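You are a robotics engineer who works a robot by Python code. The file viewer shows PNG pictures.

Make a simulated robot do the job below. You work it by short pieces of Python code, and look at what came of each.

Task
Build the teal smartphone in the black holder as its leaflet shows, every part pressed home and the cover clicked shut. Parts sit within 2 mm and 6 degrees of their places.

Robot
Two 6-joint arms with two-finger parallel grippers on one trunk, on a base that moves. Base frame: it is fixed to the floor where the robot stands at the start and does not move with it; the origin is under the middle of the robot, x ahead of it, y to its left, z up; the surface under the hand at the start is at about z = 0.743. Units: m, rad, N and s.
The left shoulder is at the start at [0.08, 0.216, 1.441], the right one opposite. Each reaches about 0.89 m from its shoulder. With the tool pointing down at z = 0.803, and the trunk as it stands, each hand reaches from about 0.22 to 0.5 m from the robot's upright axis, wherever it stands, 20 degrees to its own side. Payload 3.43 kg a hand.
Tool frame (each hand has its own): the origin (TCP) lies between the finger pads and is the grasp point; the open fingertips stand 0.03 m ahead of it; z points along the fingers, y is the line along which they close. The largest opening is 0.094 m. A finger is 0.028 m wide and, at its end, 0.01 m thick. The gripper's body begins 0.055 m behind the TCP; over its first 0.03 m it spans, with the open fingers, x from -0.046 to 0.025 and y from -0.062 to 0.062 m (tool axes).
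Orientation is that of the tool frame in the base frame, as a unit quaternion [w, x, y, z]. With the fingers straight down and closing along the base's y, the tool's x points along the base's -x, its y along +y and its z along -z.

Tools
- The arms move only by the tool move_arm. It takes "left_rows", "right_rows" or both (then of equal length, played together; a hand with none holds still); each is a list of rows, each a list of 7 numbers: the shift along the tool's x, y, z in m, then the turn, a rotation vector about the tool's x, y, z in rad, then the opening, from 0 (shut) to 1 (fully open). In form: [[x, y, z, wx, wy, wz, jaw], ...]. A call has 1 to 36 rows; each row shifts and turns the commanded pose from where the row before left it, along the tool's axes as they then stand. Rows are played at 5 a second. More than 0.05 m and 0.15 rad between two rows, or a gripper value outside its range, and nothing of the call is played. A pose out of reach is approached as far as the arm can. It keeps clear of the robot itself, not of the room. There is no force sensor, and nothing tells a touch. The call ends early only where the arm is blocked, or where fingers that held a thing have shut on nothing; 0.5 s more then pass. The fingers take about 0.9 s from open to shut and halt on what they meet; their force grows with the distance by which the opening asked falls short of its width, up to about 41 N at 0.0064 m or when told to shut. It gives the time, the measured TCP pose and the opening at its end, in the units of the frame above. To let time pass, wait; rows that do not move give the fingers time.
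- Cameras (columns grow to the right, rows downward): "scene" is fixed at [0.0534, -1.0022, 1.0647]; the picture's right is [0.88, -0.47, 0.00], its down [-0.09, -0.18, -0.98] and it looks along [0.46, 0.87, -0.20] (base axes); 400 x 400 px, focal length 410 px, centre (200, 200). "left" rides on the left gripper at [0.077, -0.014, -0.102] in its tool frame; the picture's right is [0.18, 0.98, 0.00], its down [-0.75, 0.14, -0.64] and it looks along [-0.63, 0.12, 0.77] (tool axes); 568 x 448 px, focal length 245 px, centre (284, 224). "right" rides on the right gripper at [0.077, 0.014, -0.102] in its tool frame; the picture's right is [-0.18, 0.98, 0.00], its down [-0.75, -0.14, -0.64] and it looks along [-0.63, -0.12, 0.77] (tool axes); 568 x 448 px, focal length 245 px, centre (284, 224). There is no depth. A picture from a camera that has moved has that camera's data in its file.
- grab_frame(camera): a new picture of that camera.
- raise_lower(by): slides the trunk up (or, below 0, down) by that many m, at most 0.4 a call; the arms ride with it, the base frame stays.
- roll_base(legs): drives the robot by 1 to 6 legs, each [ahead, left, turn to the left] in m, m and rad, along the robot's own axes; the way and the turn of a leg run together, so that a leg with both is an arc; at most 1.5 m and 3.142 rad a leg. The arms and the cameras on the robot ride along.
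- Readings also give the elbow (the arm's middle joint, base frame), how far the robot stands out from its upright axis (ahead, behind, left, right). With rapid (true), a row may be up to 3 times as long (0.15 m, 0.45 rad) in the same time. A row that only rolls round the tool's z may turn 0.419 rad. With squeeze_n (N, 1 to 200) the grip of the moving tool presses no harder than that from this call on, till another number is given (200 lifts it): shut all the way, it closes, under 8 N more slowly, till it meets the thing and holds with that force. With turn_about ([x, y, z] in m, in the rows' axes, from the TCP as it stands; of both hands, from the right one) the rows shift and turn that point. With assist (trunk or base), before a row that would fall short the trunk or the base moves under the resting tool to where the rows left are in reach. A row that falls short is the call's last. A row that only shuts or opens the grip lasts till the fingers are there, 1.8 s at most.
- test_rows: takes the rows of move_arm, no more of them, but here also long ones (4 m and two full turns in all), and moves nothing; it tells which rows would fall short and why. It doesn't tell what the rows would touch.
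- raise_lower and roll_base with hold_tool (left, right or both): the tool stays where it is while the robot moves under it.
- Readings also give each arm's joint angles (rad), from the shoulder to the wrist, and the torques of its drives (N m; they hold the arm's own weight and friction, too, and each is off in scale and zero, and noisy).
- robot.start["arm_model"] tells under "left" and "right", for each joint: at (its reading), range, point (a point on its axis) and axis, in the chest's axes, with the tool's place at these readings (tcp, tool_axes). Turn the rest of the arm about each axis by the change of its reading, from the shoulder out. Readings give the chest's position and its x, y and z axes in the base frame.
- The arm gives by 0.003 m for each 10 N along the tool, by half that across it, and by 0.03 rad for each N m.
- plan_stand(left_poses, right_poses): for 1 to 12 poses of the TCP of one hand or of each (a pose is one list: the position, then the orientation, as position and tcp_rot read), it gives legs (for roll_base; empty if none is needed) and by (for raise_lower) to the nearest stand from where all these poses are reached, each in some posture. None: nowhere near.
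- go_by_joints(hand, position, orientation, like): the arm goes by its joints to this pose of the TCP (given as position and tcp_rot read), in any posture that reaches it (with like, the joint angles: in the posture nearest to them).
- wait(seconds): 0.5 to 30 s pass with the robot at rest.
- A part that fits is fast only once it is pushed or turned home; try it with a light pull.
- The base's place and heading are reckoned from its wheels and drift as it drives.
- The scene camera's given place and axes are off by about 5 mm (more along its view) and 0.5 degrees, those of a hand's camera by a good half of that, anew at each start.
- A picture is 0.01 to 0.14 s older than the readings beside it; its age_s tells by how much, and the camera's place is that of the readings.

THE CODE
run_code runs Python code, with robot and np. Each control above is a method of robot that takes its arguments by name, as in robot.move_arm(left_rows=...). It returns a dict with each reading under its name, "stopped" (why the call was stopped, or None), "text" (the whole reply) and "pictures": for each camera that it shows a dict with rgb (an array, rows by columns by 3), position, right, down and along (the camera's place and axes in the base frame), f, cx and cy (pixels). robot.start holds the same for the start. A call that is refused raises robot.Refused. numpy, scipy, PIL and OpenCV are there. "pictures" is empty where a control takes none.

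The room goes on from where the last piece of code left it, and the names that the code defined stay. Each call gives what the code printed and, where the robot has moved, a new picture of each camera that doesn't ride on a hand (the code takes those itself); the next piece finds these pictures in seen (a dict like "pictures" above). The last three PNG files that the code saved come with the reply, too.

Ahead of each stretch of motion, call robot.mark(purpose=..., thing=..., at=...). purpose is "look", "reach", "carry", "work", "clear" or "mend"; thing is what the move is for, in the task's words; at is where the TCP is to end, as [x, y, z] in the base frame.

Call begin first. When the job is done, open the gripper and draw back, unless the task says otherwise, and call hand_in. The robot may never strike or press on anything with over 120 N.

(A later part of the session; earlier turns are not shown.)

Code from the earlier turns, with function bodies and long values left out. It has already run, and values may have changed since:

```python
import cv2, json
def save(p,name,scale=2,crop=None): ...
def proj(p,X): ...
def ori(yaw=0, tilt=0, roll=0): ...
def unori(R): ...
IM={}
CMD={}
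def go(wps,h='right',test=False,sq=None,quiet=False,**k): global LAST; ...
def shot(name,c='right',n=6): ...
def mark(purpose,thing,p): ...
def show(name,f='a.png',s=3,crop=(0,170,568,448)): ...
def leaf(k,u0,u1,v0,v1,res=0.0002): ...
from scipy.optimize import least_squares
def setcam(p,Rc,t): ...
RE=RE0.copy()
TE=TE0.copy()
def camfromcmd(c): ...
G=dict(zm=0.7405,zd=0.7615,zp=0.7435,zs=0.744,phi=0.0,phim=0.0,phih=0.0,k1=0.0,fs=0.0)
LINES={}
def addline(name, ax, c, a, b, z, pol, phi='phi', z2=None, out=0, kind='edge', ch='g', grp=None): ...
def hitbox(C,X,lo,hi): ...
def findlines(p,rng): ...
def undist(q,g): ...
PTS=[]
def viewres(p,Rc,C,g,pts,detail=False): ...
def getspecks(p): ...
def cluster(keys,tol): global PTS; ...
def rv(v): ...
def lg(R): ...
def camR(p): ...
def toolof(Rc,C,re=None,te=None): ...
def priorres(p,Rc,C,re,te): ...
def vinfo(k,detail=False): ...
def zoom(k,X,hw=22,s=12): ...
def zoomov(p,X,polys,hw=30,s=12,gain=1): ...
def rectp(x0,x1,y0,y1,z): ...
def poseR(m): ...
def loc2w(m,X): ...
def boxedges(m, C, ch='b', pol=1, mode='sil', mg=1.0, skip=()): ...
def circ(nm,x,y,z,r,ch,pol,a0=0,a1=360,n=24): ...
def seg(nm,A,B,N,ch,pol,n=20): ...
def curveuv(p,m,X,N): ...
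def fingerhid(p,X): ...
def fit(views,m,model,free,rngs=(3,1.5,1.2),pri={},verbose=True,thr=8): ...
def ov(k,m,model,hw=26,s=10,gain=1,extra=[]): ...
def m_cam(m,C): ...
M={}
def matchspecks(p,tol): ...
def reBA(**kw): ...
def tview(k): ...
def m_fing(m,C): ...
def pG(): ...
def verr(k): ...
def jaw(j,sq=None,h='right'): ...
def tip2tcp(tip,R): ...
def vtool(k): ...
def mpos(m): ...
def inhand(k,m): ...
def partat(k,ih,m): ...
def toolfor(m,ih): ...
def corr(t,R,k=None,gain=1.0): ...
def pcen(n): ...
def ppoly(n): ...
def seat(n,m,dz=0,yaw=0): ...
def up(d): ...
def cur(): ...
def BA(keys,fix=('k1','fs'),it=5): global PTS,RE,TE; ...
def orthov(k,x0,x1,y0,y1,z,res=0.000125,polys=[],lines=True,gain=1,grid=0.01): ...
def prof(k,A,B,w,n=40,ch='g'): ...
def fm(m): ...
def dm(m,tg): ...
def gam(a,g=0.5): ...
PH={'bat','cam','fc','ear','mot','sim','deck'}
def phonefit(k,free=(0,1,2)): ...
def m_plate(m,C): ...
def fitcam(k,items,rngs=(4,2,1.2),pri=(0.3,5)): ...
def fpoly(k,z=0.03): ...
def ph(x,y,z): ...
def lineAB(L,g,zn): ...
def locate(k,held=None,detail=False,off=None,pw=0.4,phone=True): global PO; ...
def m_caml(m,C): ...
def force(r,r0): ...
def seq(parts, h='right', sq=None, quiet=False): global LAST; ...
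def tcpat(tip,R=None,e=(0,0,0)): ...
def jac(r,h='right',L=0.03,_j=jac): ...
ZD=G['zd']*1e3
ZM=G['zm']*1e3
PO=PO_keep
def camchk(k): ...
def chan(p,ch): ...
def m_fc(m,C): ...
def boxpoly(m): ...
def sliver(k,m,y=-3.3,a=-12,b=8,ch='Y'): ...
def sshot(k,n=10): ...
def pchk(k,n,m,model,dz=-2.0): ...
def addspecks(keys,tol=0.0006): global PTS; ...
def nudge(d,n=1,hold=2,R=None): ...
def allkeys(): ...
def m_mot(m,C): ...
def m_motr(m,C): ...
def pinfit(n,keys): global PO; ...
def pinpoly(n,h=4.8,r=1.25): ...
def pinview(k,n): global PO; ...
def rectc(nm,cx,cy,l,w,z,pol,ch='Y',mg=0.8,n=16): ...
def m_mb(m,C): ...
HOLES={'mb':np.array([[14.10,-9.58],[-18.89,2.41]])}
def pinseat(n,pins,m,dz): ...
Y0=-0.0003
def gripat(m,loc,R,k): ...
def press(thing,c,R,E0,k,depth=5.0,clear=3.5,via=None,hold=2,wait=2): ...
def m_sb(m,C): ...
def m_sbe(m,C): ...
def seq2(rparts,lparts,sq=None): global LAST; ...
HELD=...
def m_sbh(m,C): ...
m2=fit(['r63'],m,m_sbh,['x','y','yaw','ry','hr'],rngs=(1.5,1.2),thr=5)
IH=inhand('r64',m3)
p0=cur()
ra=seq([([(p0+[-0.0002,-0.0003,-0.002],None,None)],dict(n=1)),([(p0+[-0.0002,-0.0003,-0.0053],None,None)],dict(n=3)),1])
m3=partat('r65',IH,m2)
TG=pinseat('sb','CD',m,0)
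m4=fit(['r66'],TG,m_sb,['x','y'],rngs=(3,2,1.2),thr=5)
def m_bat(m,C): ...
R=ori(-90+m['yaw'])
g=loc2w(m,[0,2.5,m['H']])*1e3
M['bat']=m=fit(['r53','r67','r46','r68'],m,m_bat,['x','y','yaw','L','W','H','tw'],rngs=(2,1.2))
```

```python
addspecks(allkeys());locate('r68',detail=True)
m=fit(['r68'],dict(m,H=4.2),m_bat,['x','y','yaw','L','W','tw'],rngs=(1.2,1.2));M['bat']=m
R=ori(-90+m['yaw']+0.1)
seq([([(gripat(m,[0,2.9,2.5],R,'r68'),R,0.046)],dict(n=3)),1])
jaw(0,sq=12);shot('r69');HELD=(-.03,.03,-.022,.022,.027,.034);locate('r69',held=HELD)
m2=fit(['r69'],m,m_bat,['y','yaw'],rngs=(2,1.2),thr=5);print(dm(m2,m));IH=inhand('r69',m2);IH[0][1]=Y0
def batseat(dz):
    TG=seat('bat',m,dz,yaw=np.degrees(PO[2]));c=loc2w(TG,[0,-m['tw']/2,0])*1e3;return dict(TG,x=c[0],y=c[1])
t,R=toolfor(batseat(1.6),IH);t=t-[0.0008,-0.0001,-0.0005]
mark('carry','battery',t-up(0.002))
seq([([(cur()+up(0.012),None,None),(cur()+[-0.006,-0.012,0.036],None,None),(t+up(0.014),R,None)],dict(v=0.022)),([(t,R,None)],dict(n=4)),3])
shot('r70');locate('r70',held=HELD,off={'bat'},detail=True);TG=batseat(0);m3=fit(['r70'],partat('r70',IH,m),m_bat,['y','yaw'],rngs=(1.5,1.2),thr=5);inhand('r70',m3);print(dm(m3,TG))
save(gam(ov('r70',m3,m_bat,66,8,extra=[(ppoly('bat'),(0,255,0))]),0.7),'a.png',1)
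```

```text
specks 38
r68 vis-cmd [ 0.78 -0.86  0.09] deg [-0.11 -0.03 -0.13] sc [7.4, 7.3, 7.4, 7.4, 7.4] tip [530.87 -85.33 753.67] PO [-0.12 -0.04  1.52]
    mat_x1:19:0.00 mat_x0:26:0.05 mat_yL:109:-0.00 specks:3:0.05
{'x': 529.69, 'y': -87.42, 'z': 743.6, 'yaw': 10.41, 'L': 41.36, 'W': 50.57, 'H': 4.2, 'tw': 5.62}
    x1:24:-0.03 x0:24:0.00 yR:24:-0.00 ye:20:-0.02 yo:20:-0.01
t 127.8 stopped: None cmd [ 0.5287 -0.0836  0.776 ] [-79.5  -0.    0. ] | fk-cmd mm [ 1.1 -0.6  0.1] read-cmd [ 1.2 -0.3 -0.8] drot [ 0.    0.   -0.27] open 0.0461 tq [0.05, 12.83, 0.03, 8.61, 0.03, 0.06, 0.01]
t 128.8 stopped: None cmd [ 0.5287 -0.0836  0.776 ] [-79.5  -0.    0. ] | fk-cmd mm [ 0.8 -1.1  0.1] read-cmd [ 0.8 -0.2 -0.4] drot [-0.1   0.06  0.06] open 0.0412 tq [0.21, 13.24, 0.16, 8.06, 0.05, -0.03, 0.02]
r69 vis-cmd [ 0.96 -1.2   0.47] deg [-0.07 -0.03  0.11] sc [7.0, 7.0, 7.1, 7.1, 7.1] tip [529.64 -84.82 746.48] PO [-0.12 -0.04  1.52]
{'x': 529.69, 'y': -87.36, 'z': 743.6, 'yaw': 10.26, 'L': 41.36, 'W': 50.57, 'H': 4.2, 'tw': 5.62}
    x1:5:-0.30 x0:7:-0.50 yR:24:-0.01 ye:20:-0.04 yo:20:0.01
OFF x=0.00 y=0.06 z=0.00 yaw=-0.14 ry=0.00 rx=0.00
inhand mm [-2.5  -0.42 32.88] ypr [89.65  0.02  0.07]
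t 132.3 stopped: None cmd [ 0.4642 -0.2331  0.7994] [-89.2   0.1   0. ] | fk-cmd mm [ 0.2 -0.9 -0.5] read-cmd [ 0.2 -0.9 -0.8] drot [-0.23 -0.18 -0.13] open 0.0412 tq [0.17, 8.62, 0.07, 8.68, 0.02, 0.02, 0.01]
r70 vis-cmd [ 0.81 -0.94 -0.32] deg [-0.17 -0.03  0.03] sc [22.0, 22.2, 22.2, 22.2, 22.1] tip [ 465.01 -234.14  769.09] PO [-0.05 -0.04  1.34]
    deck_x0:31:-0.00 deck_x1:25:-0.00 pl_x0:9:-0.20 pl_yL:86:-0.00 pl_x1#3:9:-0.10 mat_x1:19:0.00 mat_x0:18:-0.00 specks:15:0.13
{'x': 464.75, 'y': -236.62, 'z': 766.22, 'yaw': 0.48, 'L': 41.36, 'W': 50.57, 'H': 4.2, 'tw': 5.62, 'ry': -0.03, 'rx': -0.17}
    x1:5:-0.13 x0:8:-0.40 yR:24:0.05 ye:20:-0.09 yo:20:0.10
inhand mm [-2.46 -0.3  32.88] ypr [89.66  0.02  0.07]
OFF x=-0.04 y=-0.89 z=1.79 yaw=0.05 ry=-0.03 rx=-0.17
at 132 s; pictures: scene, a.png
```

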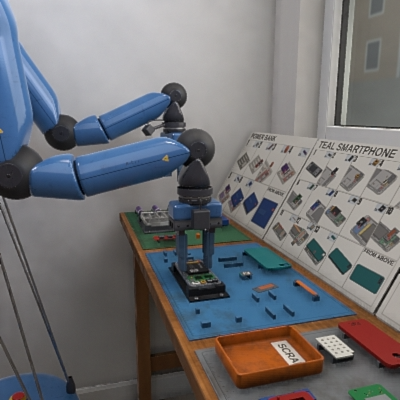

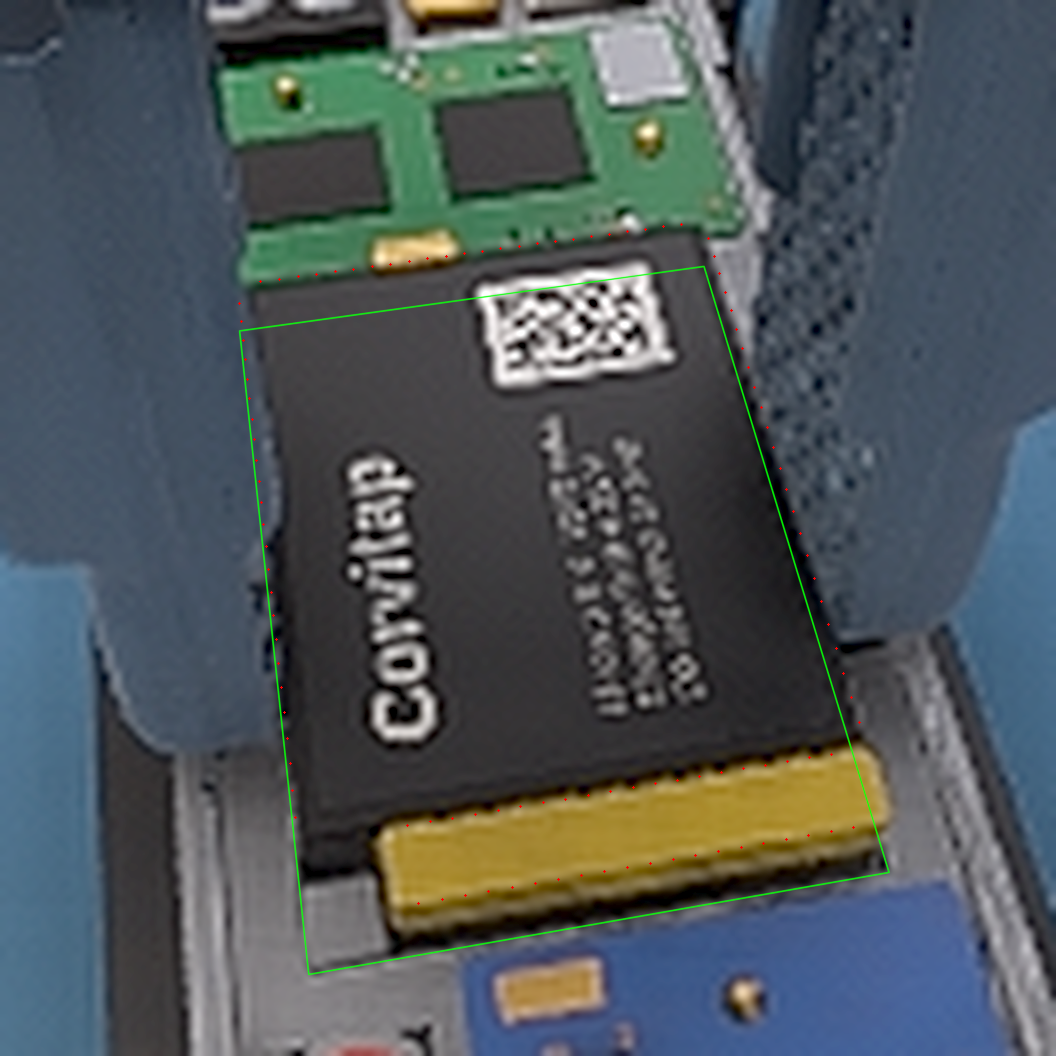

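```python
HELD=(-.03,.022,-.022,.022,.027,.034)
nudge([0,0.85,-1.1]);shot('r71');locate('r71',held=HELD,off={'bat'});TG=batseat(0);m3=partat('r71',IH,m);print(dm(m3,TG))
if abs(m3['x']-TG['x'])<0.35 and abs(m3['y']-TG['y'])<0.4:
    ra=nudge([0,0,TG['z']-m3['z']-0.95],n=2,hold=1);print(force(ra,IM['r70']['read']))
    shot('r72');locate('r72',held=HELD,off={'bat'});m3=fit(['r72'],partat('r72',IH,m),m_bat,['y','yaw','ry'],rngs=(1.5,1.2),thr=5);inhand('r72',m3);print(dm(m3,batseat(0)))
    save(gam(ov('r72',m3,m_bat,66,8,extra=[(ppoly('bat'),(0,255,0))]),0.7),'a.png',1)
```

```text
t 133.0 stopped: None cmd [ 0.4642 -0.2322  0.7983] [-89.2   0.1   0. ] | fk-cmd mm [ 0.2 -0.4 -0.1] read-cmd [ 1.7 -0.2 -0.9] drot [-0.23 -0.18 -0.13] open 0.0412 tq [0.22, 9.4, 0.06, 8.4, 0.04, 0.02, -0.01]
r71 vis-cmd [ 0.81 -0.6   0.07] deg [-0.19  0.    0.01] sc [22.6, 22.5, 22.2, 22.6, 22.6] tip [ 465.   -232.97  768.38] PO [-0.   -0.04  1.29]
OFF x=-0.10 y=0.24 z=1.08 yaw=0.02 ry=0.00 rx=-0.19
t 133.7 stopped: None cmd [ 0.4642 -0.2322  0.7963] [-89.2   0.1   0. ] | fk-cmd mm [ 0.6 -0.4  1. ] read-cmd [ 0.3 -0.8 -0.7] drot [-0.23 -0.18 -0.13] open 0.0412 tq [0.01, 8.77, 0.12, 8.62, 0.01, 0.0, 0.01]
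[ 0.  -0.1 -0.1]
r72 vis-cmd [ 1.1  -0.74  0.7 ] deg [-0.17 -0.02  0.01] sc [21.0, 21.0, 21.1, 21.0, 21.0] tip [ 465.3  -233.1   766.98] PO [-0.01 -0.04  1.26]
{'x': 465.04, 'y': -235.6, 'z': 764.11, 'yaw': 0.29, 'L': 41.36, 'W': 50.57, 'H': 4.2, 'tw': 5.62, 'ry': 0.27, 'rx': -0.17}
    x1:5:0.05 x0:7:-0.28 yR:16:0.89 ye:20:-0.01 yo:20:0.14
inhand mm [-2.49 -0.3  32.88] ypr [89.48  0.3   0.07]
OFF x=0.20 y=0.12 z=-0.32 yaw=-0.14 ry=0.27 rx=-0.17
at 134 s; pictures: scene, a.png
```

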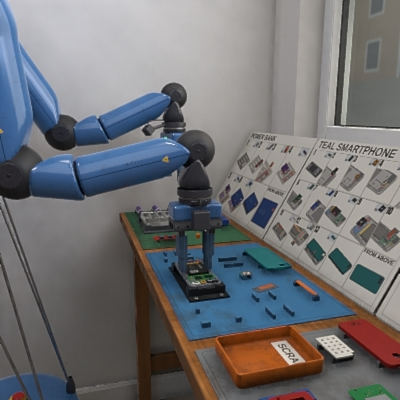

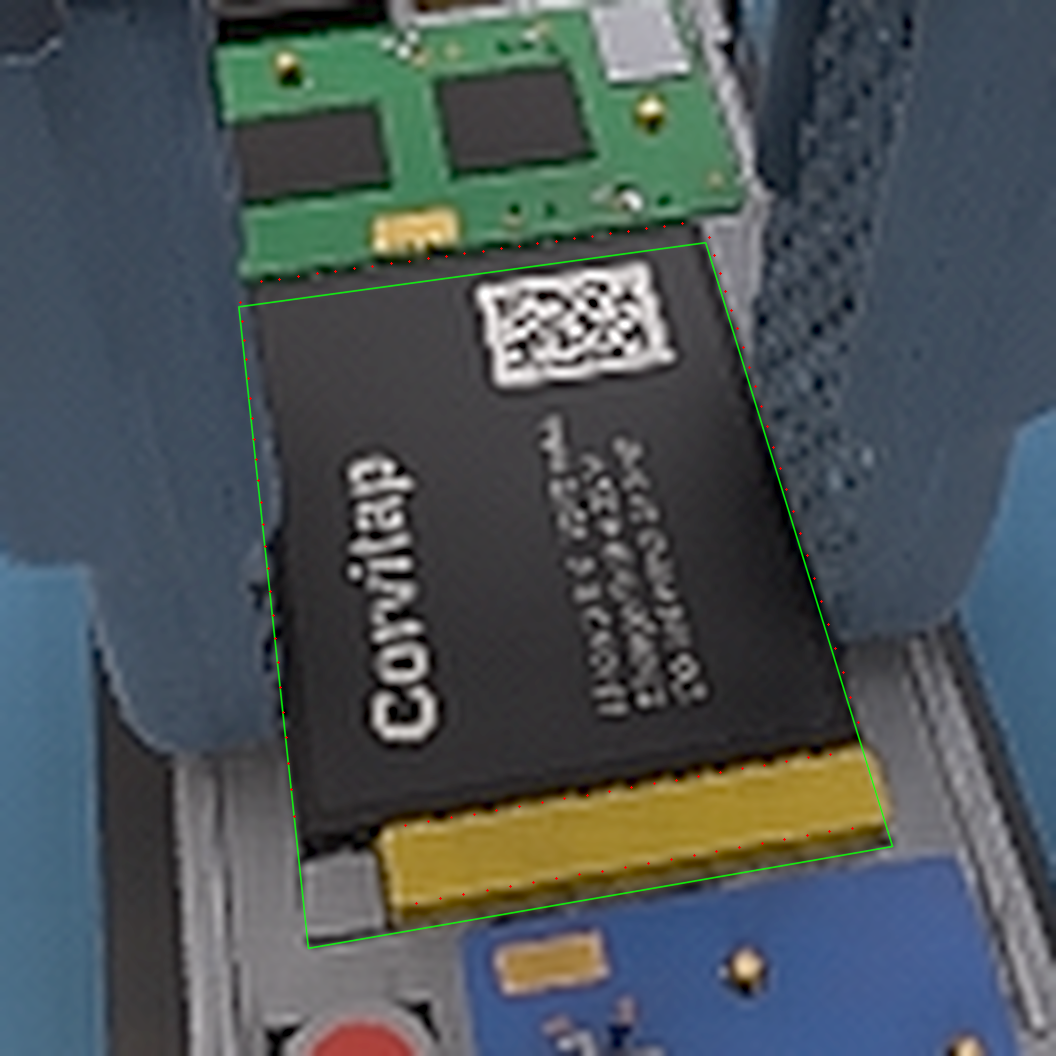

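```python
seq([([(cur()+[-0.0001,0,-0.0004],None,None)],dict(n=1)),([(None,None,0.047)],dict(n=1))],sq=20)
shot('r73');locate('r73',held=HELD,off={'bat'});TG=batseat(-2)
m4=fit(['r73'],TG,m_bat,['x','y','yaw'],rngs=(2,1.2),thr=5);print(dm(m4,TG));M['bat_placed']=m4
save(gam(ov('r73',m4,m_bat,66,7,extra=[(ppoly('bat'),(0,255,0))]),0.7),'a.png',1)
assert abs(m4['x']-TG['x'])<0.6 and abs(m4['y']-TG['y'])<0.6
OFF={'cam','fc','ear','mot','sim','bat'}
press('battery',[465,-233,ZD+2.2],CMD['right']['R'],np.array([0.001,-0.0005,0.0003]),'r74',depth=4.5,wait=2)
```

```text
t 134.6 stopped: None cmd [ 0.4641 -0.2322  0.7959] [-89.2   0.1   0. ] | fk-cmd mm [ 0.6 -0.4  0.1] read-cmd [1.8 0.3 0.1] drot [-0.23 -0.18 -0.13] open 0.0473 tq [0.01, 8.36, 0.06, 8.0, 0.06, -0.13, 0.01]
r73 vis-cmd [ 1.23 -0.72  0.39] deg [-0.17 -0.02 -0.  ] sc [18.8, 18.7, 18.8, 18.8, 18.8] tip [ 465.33 -233.08  766.26] PO [-0.19 -0.04  2.28]
{'x': 464.95, 'y': -235.45, 'z': 762.43, 'yaw': 0.59, 'L': 41.36, 'W': 50.57, 'H': 4.2, 'tw': 5.62, 'rx': 0.0, 'ry': 0.0}
    x1:24:0.08 x0:24:0.04 yR:24:-0.00 ye:20:-0.04 yo:20:0.01
OFF x=0.32 y=0.28 z=0.00 yaw=0.10 ry=0.00 rx=0.00
t 138.7 stopped: None cmd [ 0.464  -0.2325  0.7918] [-89.2   0.1   0. ] | fk-cmd mm [ 1.4 -0.4  4.6] read-cmd [1.5 1.  4.7] drot [ 0.09 -0.15  0.03] open 0.0001 tq [0.32, 6.3, 0.11, 5.11, -0.55, 0.34, 0.04]
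force [-1.8  2.5 10. ]
r74 vis-cmd [ 0.94 -0.09  4.94] deg [-0.05  0.01  0.03] sc [23.1, 22.9, 23.0, 22.9, 23.0] tip [ 464.93 -232.62  766.76] PO [-0.   -0.04  3.63]
    deck_x0:43:-0.00 deck_x1:91:-0.00 pl_x0:10:-0.05 pl_yL:86:0.10 pl_x1#3:9:-0.10 mat_x1:18:0.05 mat_x0:28:0.10 specks:16:0.13
at 139 s; pictures: scene, a.png
```

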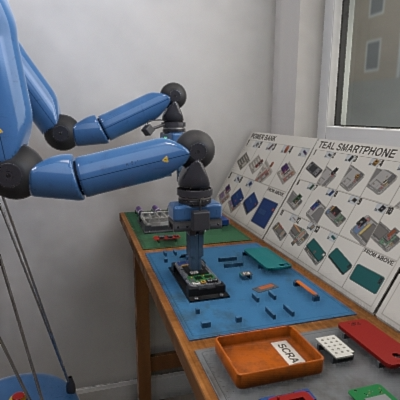

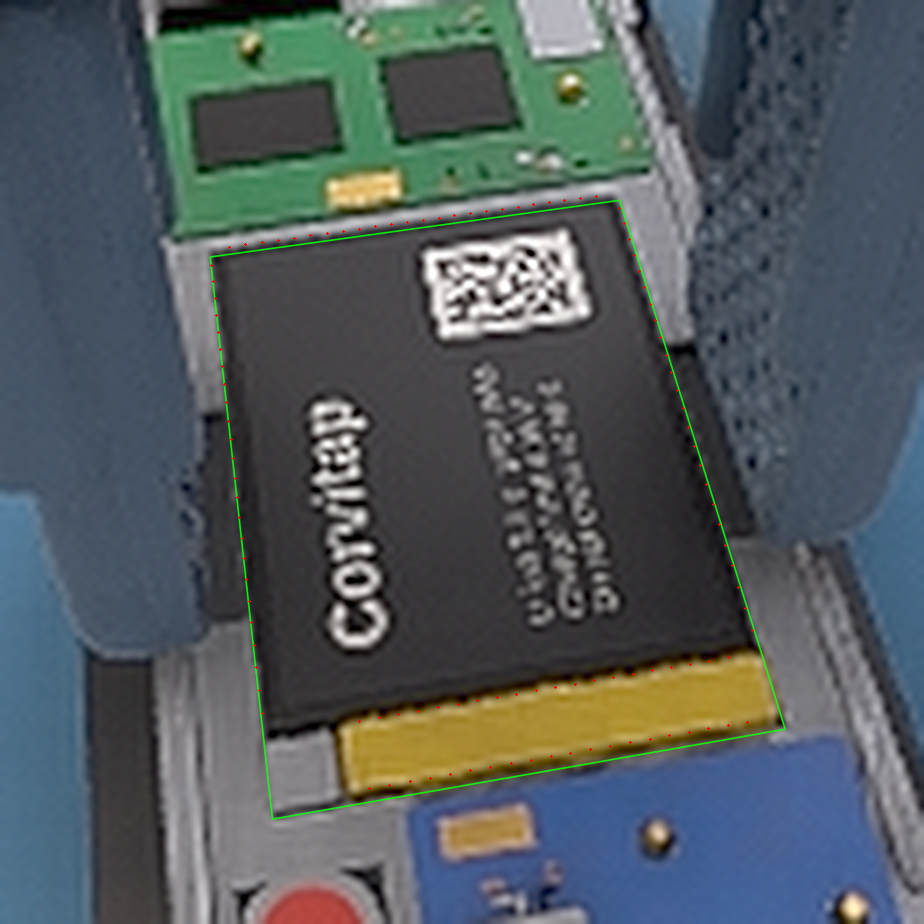

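```python
def m_sp(m,C):
    o=boxedges(m,C,ch='Y',pol=1,mode='sil',mg=1.5)
    Cl=poseR(m).T@(C*1e3-[m['x'],m['y'],m['z']])
    if Cl[2]/np.linalg.norm(Cl)>0.25: o+=circ('d',m['dx'],m['dy'],m['H']+0.1,m['dr'],'Y',-1)
    return o
ks=['r3','r46','r53','r67','r64','r2','r30','r68']
m=dict(x=477,y=-110.5,z=ZM+5.5,yaw=8,rx=-42,ry=0,L=22.5,W=16.5,H=2.5,dx=0,dy=0,dr=3.8)
m=fit(ks[:7],m,m_sp,['x','y','z','yaw','rx','L','W','H','dr'],rngs=(4,3,2,1.2))
M['sp']=m=fit(ks,m,m_sp,['x','y','z','yaw','rx','ry','L','W','H','dr','dx','dy'],rngs=(1.5,1.2))
print(loc2w(m,rectp(-m['L']/2,m['L']/2,-m['W']/2,m['W']/2,0))*1e3)
save(np.vstack([np.hstack([gam(ov(k,m,m_sp,28,7),0.6) for k in kk]) for kk in(ks[:4],ks[4:])]),'a.png',1)
save(np.hstack([leaf('r7',0.285,0.345,0.14,0.205,0.00009),leaf('r6',0.285,0.345,0.14,0.205,0.00009)]),'b.png',1)
```

```text
{'x': 476.58, 'y': -110.21, 'z': 748.84, 'yaw': 8.32, 'rx': -39.23, 'ry': 0.0, 'L': 22.72, 'W': 16.83, 'H': 2.56, 'dx': 0.0, 'dy': 0.0, 'dr': 3.9}
    x1:24:0.02 x0:24:-0.05 yL:24:0.03 yR:23:-0.01 d:10:-0.03
    x1:24:-0.03 x0:24:-0.08 yL:24:0.01 yR:20:-0.11 d:17:-0.13
    x1:24:0.06 x0:24:0.04 yL:24:0.11 yR:21:0.09 d:12:0.10
    x1:24:0.07 x0:24:0.03 yL:24:-0.17 yR:21:-0.00 d:14:-0.02
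    x1:24:-0.03 x0:24:-0.07 yL:24:0.02 yR:19:-0.00 d:15:-0.23
    x1:24:-0.03 x0:24:0.12 yL:24:0.09 yR:14:0.25
    x1:12:0.05 yR:16:-0.09
{'x': 476.58, 'y': -110.24, 'z': 748.82, 'yaw': 8.3, 'rx': -39.21, 'ry': 0.2, 'L': 22.7, 'W': 16.66, 'H': 2.65, 'dx': -1.58, 'dy': -0.06, 'dr': 3.76}
    x1:24:0.00 x0:24:-0.04 yL:24:0.00 yR:23:0.00 d:24:0.01
    x1:24:-0.00 x0:24:-0.11 yL:24:-0.00 yR:20:-0.10 d:24:0.09
    x1:24:0.01 x0:24:0.00 yL:24:0.10 yR:21:0.10 d:24:0.00
    x1:24:0.09 x0:24:-0.00 yL:24:-0.11 yR:21:0.00 d:24:0.04
    x1:24:-0.00 x0:24:-0.01 yL:24:-0.00 yR:20:0.00 d:24:-0.01
    x1:24:-0.10 x0:24:0.10 yL:24:0.03 yR:14:0.17
    x1:12:0.01 yR:14:-0.19
    x0:7:0.20 yL:3:0.03
[[ 466.2961 -118.2673  754.126 ]
 [ 488.7565 -114.9922  754.0456]
 [ 486.8568 -102.2221  743.5105]
 [ 464.3964 -105.4973  743.5909]]
at 139 s; pictures: a.png, b.png
```

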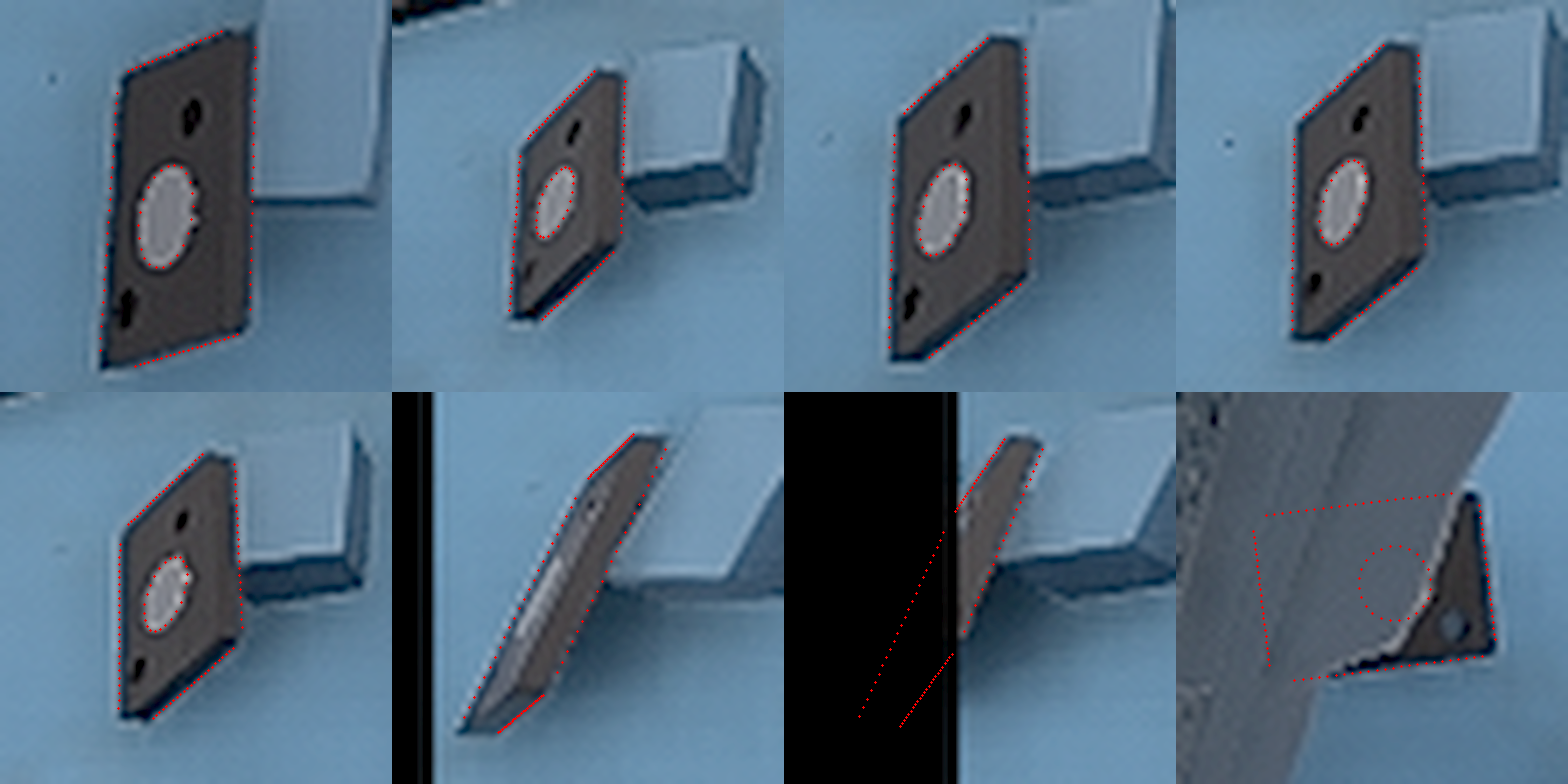

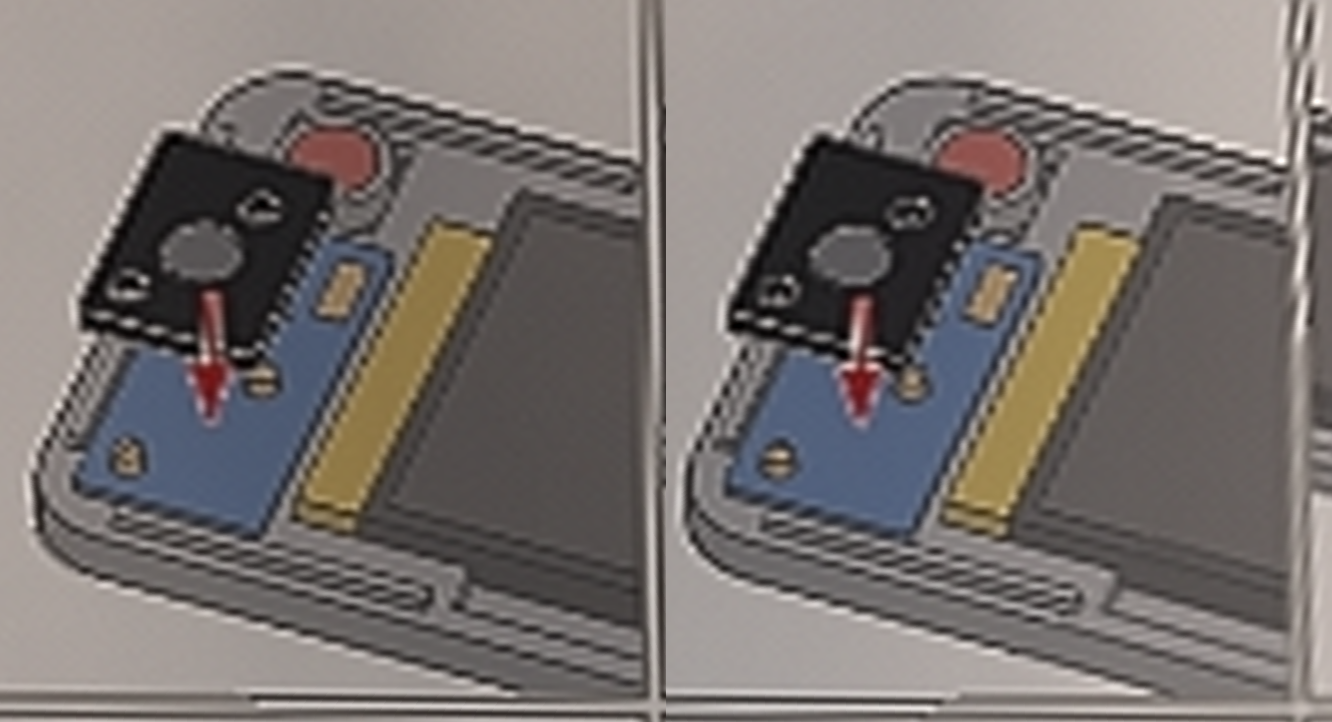

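```python
m=M['sp'];R=poseR(m)@ori(-90);print(unori(R))
g=loc2w(m,[0,-7.5,1.0])*1e3;nrm=poseR(m)[:,2]
wps=[(cur()+up(0.016),None,0),(tcpat([468,-195,795],ori(-88,10)),ori(-88,10),0.015),(tcpat(g+nrm*10+[0,-8,24],R),R,0.031),(tcpat(g+nrm*9,R),R,0.031)]
go(wps,test=True,v=0.025)
mark('reach','speaker',tcpat(g,R))
seq([(wps[:1],dict(n=2)),(wps[1:],dict(v=0.022,w=0.12)),3])
shot('r75');locate('r75',detail=True)
m1=fit(['r75'],m,m_sp,['x','y','z'],rngs=(2,1.2));print(dm(m1,m))
show('r75');save(gam(ov('r75',m1,m_sp,30,12),0.5),'b.png',1)
```

```text
[-81.5383  39.2146  -0.2617]
9 every row is in reach
t 141.6 stopped: None cmd [ 0.4739 -0.091   0.7846] [-81.5  39.2  -0.3] | fk-cmd mm [ 0.6 -0.9  0.8] read-cmd [ 1.2  0.1 -0.9] drot [ 0.03 -0.01  0.07] open 0.0301 tq [0.27, 11.45, 0.1, 8.33, -0.72, -0.32, -0.01]
r75 vis-cmd [-1.03  0.11  4.25] deg [-0.25 -0.19  0.07] sc [5.0, 5.8, 4.9, 4.8] tip [ 475.61 -109.72  765.65] PO [-0.03 -0.04  4.53]
    deck_x1:84:-0.00 deck_yR:29:-0.00 pl_yL:20:-0.05 mat_x0:12:0.05
{'x': 476.7, 'y': -116.47, 'z': 746.11, 'yaw': 8.3, 'rx': -39.21, 'ry': 0.2, 'L': 22.7, 'W': 16.66, 'H': 2.65, 'dx': -1.58, 'dy': -0.06, 'dr': 3.76}
    x1:6:-0.04 x0:5:0.05 yL:5:-0.06 yR:11:-0.09
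OFF x=0.12 y=-6.23 z=-2.71 yaw=0.00 ry=0.00 rx=0.00
at 142 s; pictures: scene, a.png, b.png
```

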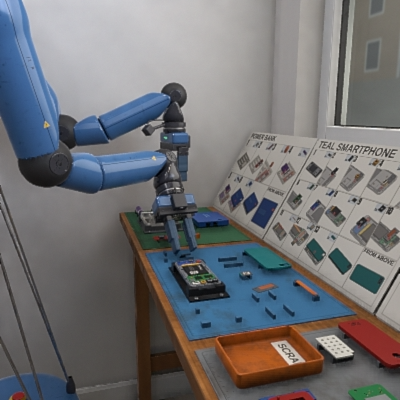

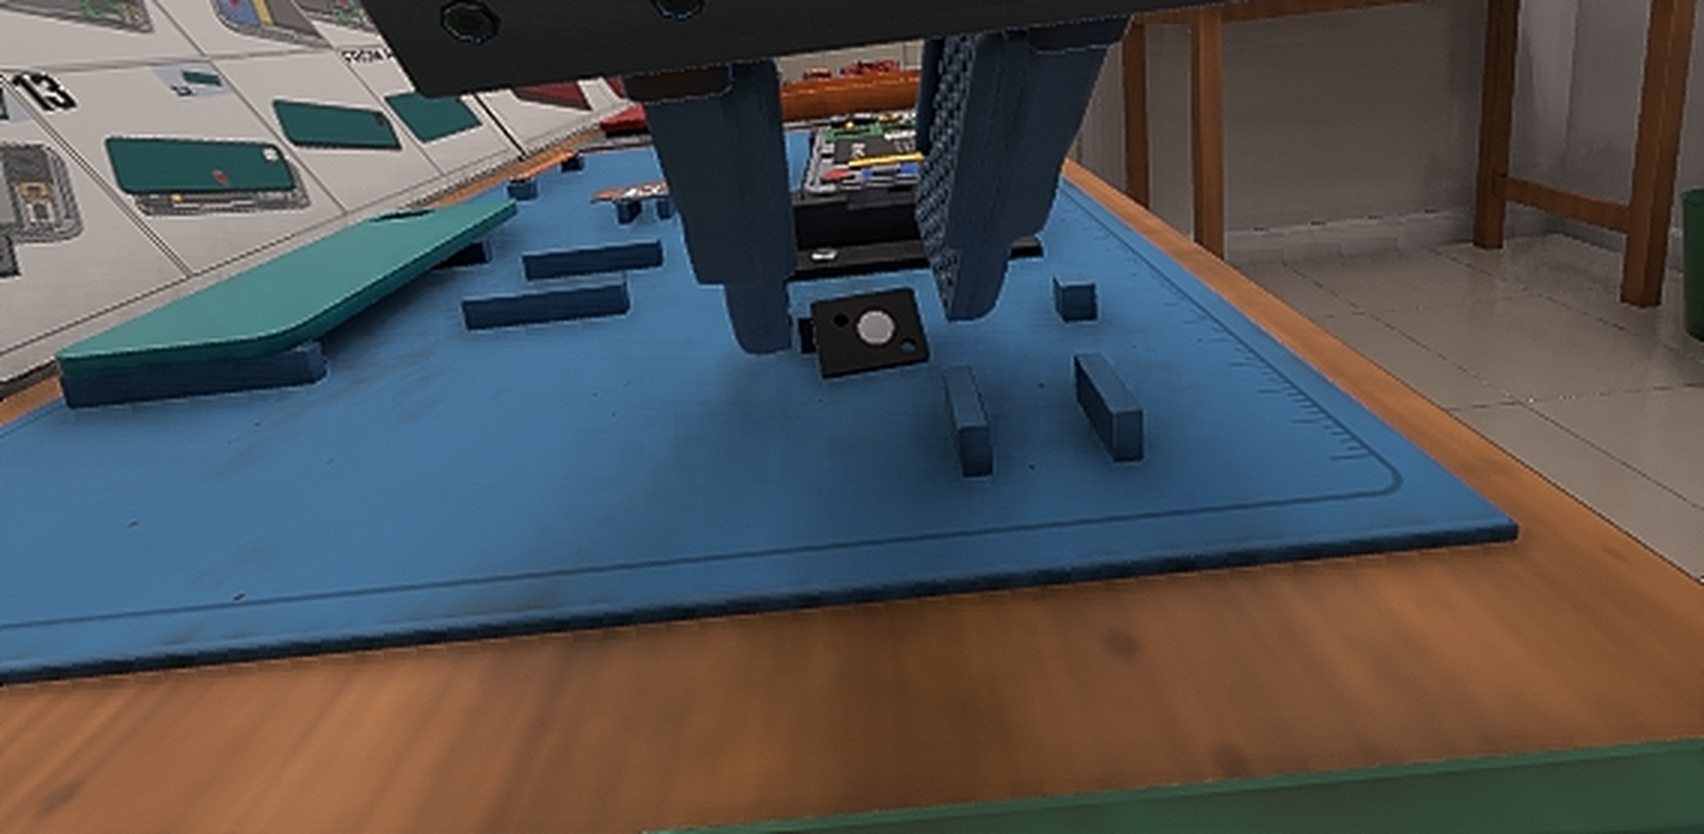

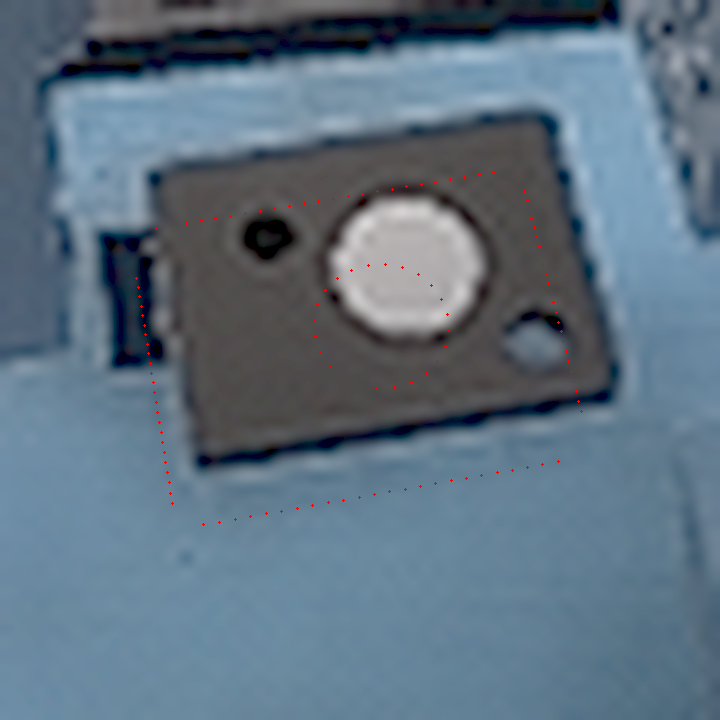

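```python
PO=IM['r74']['po'].copy();LASTERR=np.array([0.0008,-0.0005,0])
def locate_by(k,m,model,init=(0.0008,-0.0005,0),pri=0.7,rngs=(3,2,1.2),thr=8):
    p=IM[k];Rc,C=camfromcmd(p['cmd']);setcam(p,Rc,C+np.array(init))
    m1=fit([k],m,model,['x','y','z'],rngs=rngs,pri=dict(x=pri,y=pri,z=pri),thr=thr)
    setcam(p,Rc,p['position']+mpos(m)-mpos(m1));vinfo(k)
locate_by('r75',m,m_sp)
def m_sph(m,C): return m_sp(m,C)+circ('h1',m['h1x'],m['h1y'],m['H'],m['hr'],'Y',1)
m=fit(['r75'],dict(m,h1x=5.45,h1y=-3.05,hr=1.5),m_sph,['h1x','h1y','hr','dx','dy','dr'],rngs=(2,1.2),thr=4)
HOLES['sp']=np.array([[m['h1x'],m['h1y']],[m['h1x']-12.95,m['h1y']+7.97]])
ex_=[(loc2w(m,circ('',*HOLES['sp'][1],m['H'],1.6,0,0)[0][1]),(0,255,0))]
save(gam(ov('r75',m,m_sph,26,16,extra=ex_),0.5),'b.png',1)
p=IM['r75'];im=p['rgb'][::-1,::-1].copy();im=cv2.resize(im,None,fx=3,fy=3,interpolation=cv2.INTER_LANCZOS4)
for n,L in LINES.items():
    if L['grp'] in('mat','pl'):
        X=np.linspace(*lineAB(L,G,L['z']),30);X=X[(X-p['position'])@p['along']>0.03]
        for q in ([568,448]-proj(p,X))*3: cv2.circle(im,tuple(int(x) for x in q),1,(255,0,0),-1)
for q in ([568,448]-proj(p,np.c_[PTS,np.full(len(PTS),G['zm'])]))*3: cv2.circle(im,tuple(int(x) for x in q),6,(255,255,0),1)
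save(im[510:1250],'a.png',1)
```

```text
{'x': 476.32, 'y': -110.32, 'z': 748.21, 'yaw': 8.3, 'rx': -39.21, 'ry': 0.2, 'L': 22.7, 'W': 16.66, 'H': 2.65, 'dx': -1.58, 'dy': -0.06, 'dr': 3.76}
    x1:22:-0.21 x0:24:0.00 yL:24:0.00 yR:24:0.09 d:24:-0.00
r75 vis-cmd mm [ 1.05 -0.42  0.61] deg [-0.  0.  0.] 
{'x': 476.58, 'y': -110.24, 'z': 748.82, 'yaw': 8.3, 'rx': -39.21, 'ry': 0.2, 'L': 22.7, 'W': 16.66, 'H': 2.65, 'dx': -1.47, 'dy': -0.0, 'dr': 3.77, 'h1x': 5.51, 'h1y': -2.99, 'hr': 1.48}
    x1:22:-0.20 x0:24:0.00 yL:24:0.00 yR:24:0.10 d:24:-0.01 h1:24:-0.00
at 142 s; pictures: b.png, a.png
```

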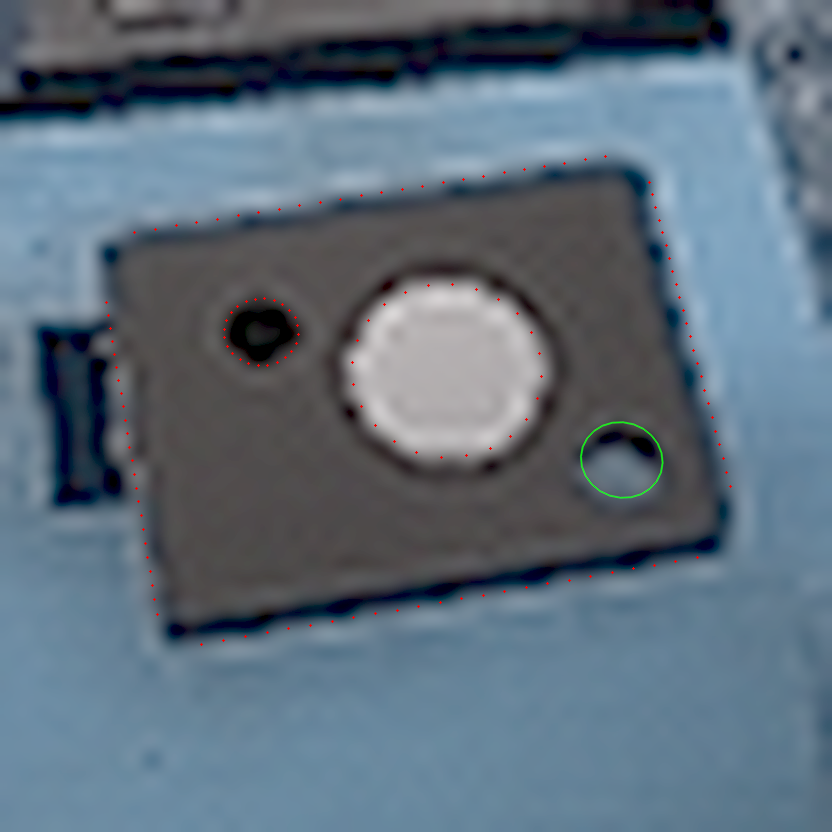

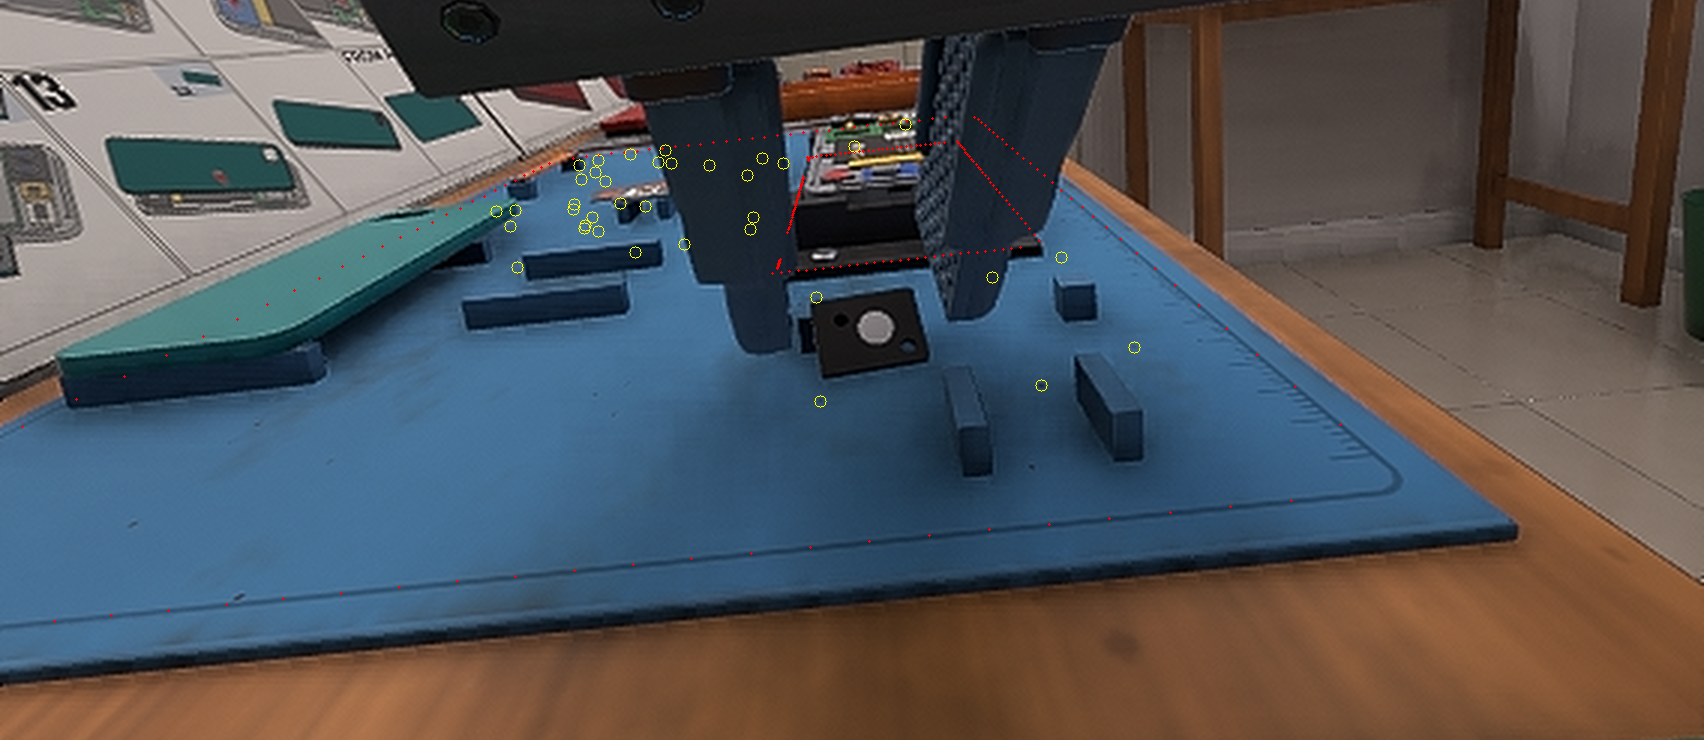

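```python
M['sp']=m
seq([([(gripat(m,[0,-7.5,0.8],R,'r75'),R,0.027)],dict(n=3)),1])
jaw(0,sq=7);shot('r76')
def m_spi(m,C): return [c for c in m_sph(m,C) if c[0] in('yL','yR','d','h1')]
def locate_from(k,init,off=PH,held=None):
    global PO
    p=IM[k];Rc,C=camfromcmd(p['cmd']);setcam(p,Rc,C+np.array(init));p['off']=set(off);p['held']=held;p['pw']=0.5;getspecks(p)
    for rng,tol,rs in((2,0.002,0.8),(1.2,0.0012,0.3)):
        p['rs']=rs;findlines(p,rng);matchspecks(p,tol);Rc=camR(p);C=p['position']
        def f(x):
            R_=rv(x[:3]*1e-3)@Rc;C_=C+x[3:6]*1e-3
            return np.r_[priorres(p,R_,C_-init,RE,TE)*[1,1,1,2,2,2],viewres(p,R_,C_,G,PTS)]
        s=least_squares(f,np.zeros(6),method='lm');setcam(p,rv(s.x[:3]*1e-3)@Rc,C+s.x[3:6]*1e-3)
    vinfo(k,True)
HELD=(-.003,.018,-.012,.012,.027,.032)
locate_from('r76',verr('r75')[0],held=HELD)
m2=fit(['r76'],m,m_spi,['x','y','z'],rngs=(2,1.2),pri=dict(x=1,y=.4,z=.2),thr=4);print(dm(m2,m));IH=inhand('r76',m2)
m3=fit(['r76'],m2,m_spi,['x','y','z','rx'],rngs=(1.2,),pri=dict(x=1,y=.4,z=.4),thr=4);print(dm(m3,m))
save(gam(ov('r76',m2,m_spi,26,14),0.5),'b.png',1)
```

```text
t 142.7 stopped: None cmd [ 0.4739 -0.0962  0.7768] [-81.5  39.2  -0.3] | fk-cmd mm [ 0.4 -1.   0.2] read-cmd [ 0.7 -1.  -0.6] drot [0.18 0.02 0.07] open 0.0271 tq [0.01, 11.51, 0.07, 8.15, -0.82, -0.44, 0.01]
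t 143.3 stopped: None cmd [ 0.4739 -0.0962  0.7768] [-81.5  39.2  -0.3] | fk-cmd mm [ 1.  -0.6  1. ] read-cmd [ 0.7 -1.1  0.4] drot [ 0.12 -0.07  0.09] open 0.0227 tq [-0.19, 11.86, 0.15, 7.13, -0.59, -0.11, 0.04]
r76 vis-cmd mm [ 0.67 -0.49  0.67] deg [-0.06 -0.01  0.08] [('mat_x1', 12, -2.0), ('mat_x0', 40, 0.03), ('mat_yL', 85, -0.02), ('specks', 1, 0.27)]
{'x': 476.29, 'y': -110.29, 'z': 748.98, 'yaw': 8.3, 'rx': -39.21, 'ry': 0.2, 'L': 22.7, 'W': 16.66, 'H': 2.65, 'dx': -1.47, 'dy': -0.0, 'dr': 3.77, 'h1x': 5.51, 'h1y': -2.99, 'hr': 1.48}
    yL:24:-0.02 yR:23:0.01 d:24:-0.05 h1:24:0.01
OFF x=-0.29 y=-0.05 z=0.16 yaw=0.00 ry=0.00 rx=0.00
inhand mm [ 7.48 -0.22 30.72] ypr [89.94  0.05  0.07]
{'x': 476.28, 'y': -110.28, 'z': 748.99, 'yaw': 8.3, 'rx': -39.49, 'ry': 0.2, 'L': 22.7, 'W': 16.66, 'H': 2.65, 'dx': -1.47, 'dy': -0.0, 'dr': 3.77, 'h1x': 5.51, 'h1y': -2.99, 'hr': 1.48}
    yL:24:-0.02 yR:23:-0.03 d:24:-0.02 h1:24:0.01
OFF x=-0.29 y=-0.04 z=0.17 yaw=0.00 ry=0.00 rx=-0.27
at 143 s; pictures: scene, b.png
```

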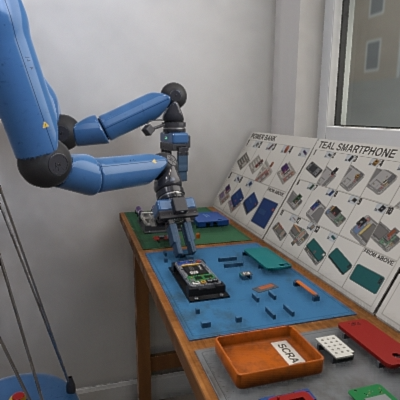

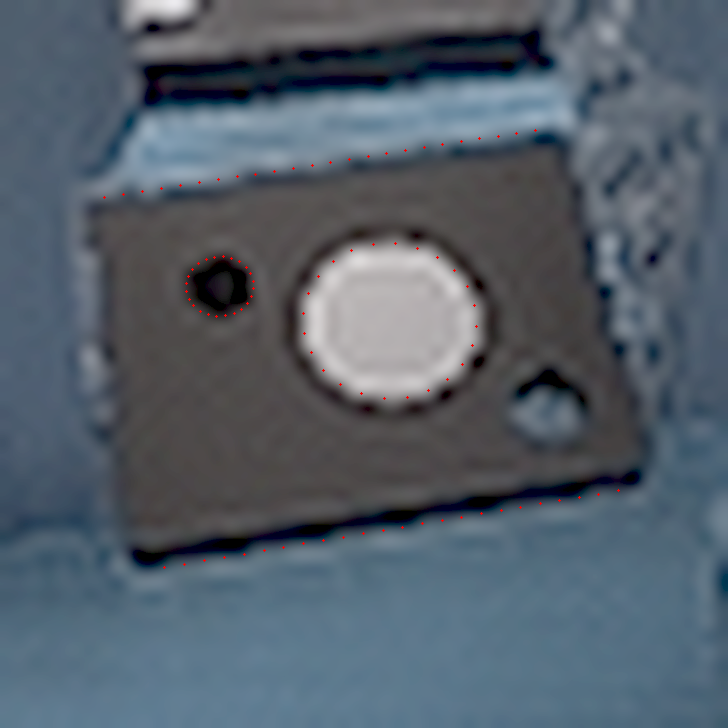

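```python
def callines(names,keys,params):
    global PO
    keep=PO
    for rng in(2.5,1.2):
        obs=[]
        for k in keys:
            p=dict(IM[k]);PO=p.get('po',np.zeros(3));p['off']=set(LINES)-set(names);findlines(p,rng);p['pidx']=[];p['rs']=0.25*rng;obs.append(p)
        def f(x,det=False):
            global PO
            g=dict(G,**{n:v*1e-3 for n,v in zip(params,x)});o=[]
            for p in obs: PO=p.get('po',np.zeros(3));o.append(viewres(p,camR(p),p['position'],g,PTS,det))
            return o if det else np.concatenate(o)
        x=least_squares(f,[G[n]*1e3 for n in params]).x;G.update({n:float(v)*1e-3 for n,v in zip(params,x)})
    print(dict(zip(params,x.round(2))))
    for k,d in zip(keys,f(x,True)): print('  ',k,' '.join('%s:%d:%.2f'%q for q in d))
    PO=keep
PH.add('nt')
addline('nt_yL',1,-0.2215,0.4867,0.4903,'zd',1);addline('nt_yR',1,-0.2433,0.4867,0.4903,'zd',-1)
addline('nt_yL#2',1,None,0.4395,0.4431,'zd',1);addline('nt_yR#2',1,None,0.4395,0.4431,'zd',-1)
callines(['nt_yL','nt_yR','nt_yL#2','nt_yR#2'],['r2','r3','r11','r13','r21','r30','r49','r57','r60','r64'],['nt_yL','nt_yR'])
G['zb']=G['zd']-0.005;LINES['deck_yL']['z2']=None
IH=(IH[0],IH[1])
TG=pinseat('sp','CD',m,1.2);t,R=toolfor(dict(TG,z=TG['z']+5.3),IH);t=t-[0.0008,-0.0005,0]
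mark('carry','speaker',t-up(0.004));R0=CMD['right']['R'];tip0=(cur()+R0@[0,0,.03])*1e3
seq([([(cur()+nrm*0.004+up(0.006),None,None),(tcpat(tip0+[-2,-5,30],ori(-83,31)),ori(-83,31),None),(t+up(0.012),R,None)],dict(v=0.02)),([(t,R,None)],dict(n=3)),3])
shot('r77');locate('r77',held=HELD,detail=True);TG=pinseat('sp','CD',m,1.2);m3=fit(['r77'],partat('r77',IH,m),lambda m,C:m_sph(m,C)[4:],['x','y'],rngs=(2,1.2),thr=4);inhand('r77',m3);print(dm(m3,TG))
save(gam(ov('r77',m3,m_spi,70,7,extra=pinpoly('C')+pinpoly('D')+pinpoly('A')+pinpoly('B')+[(ppoly(n),(255,255,0)) for n in('deck','mot','bat')]),0.7),'a.png',1)
```

```text
{'nt_yL': np.float64(-221.45), 'nt_yR': np.float64(-243.23)}
   r2 nt_yL:4:-0.06 nt_yR:4:-0.05 nt_yL#2:4:0.09 nt_yR#2:4:0.19
   r3 nt_yL:4:0.14 nt_yR:4:-0.06
   r11 nt_yL:4:-0.07 nt_yL#2:4:0.04
   r13 nt_yL:4:-0.02 nt_yL#2:4:-0.01
   r21 nt_yL:4:-0.02 nt_yL#2:4:-0.01
   r30 nt_yL:4:0.04 nt_yR:4:-0.15 nt_yL#2:4:0.09 nt_yR#2:3:-0.01
   r49 nt_yR:4:-0.05 nt_yL#2:4:0.04 nt_yR#2:4:-0.01
   r57 nt_yL:4:-0.21 nt_yL#2:4:-0.01
   r60 nt_yL:4:-0.06 nt_yL#2:4:-0.06
   r64 nt_yL#2:3:0.19 nt_yR#2:4:0.10
t 146.2 stopped: None cmd [ 0.4503 -0.2006  0.8017] [-89.4   0.1   0. ] | fk-cmd mm [-0.  -0.5 -0.4] read-cmd [ 1.  -1.5  0.2] drot [-0.1   0.03 -0.04] open 0.0227 tq [0.01, 7.77, 0.06, 8.43, 0.0, -0.01, 0.01]
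r77 vis-cmd [ 1.02 -0.81  0.1 ] deg [-0.18  0.01 -0.1 ] sc [14.6, 14.6, 14.6, 14.7, 14.6] tip [ 451.38 -201.56  771.76] PO [-0.03  0.    3.38]
    deck_x1:25:-0.00 pl_x0:21:-0.30 pl_yL:86:0.10 pl_x1#3:9:-0.10 mat_x1:17:0.00 mat_x0:17:-0.00 nt_yR#2:3:-0.00 specks:8:0.14
{'x': 451.09, 'y': -194.07, 'z': 771.01, 'yaw': 0.45, 'rx': -0.18, 'ry': 0.01, 'L': 22.7, 'W': 16.66, 'H': 2.65, 'dx': -1.47, 'dy': -0.0, 'dr': 3.77, 'h1x': 5.51, 'h1y': -2.99, 'hr': 1.48}
    d:24:-0.00 h1:18:0.14
inhand mm [ 7.49 -0.22 30.72] ypr [89.94  0.05  0.07]
OFF x=0.24 y=-0.44 z=5.38 yaw=-0.09 ry=0.01 rx=-0.18
at 146 s; pictures: scene, a.png
```

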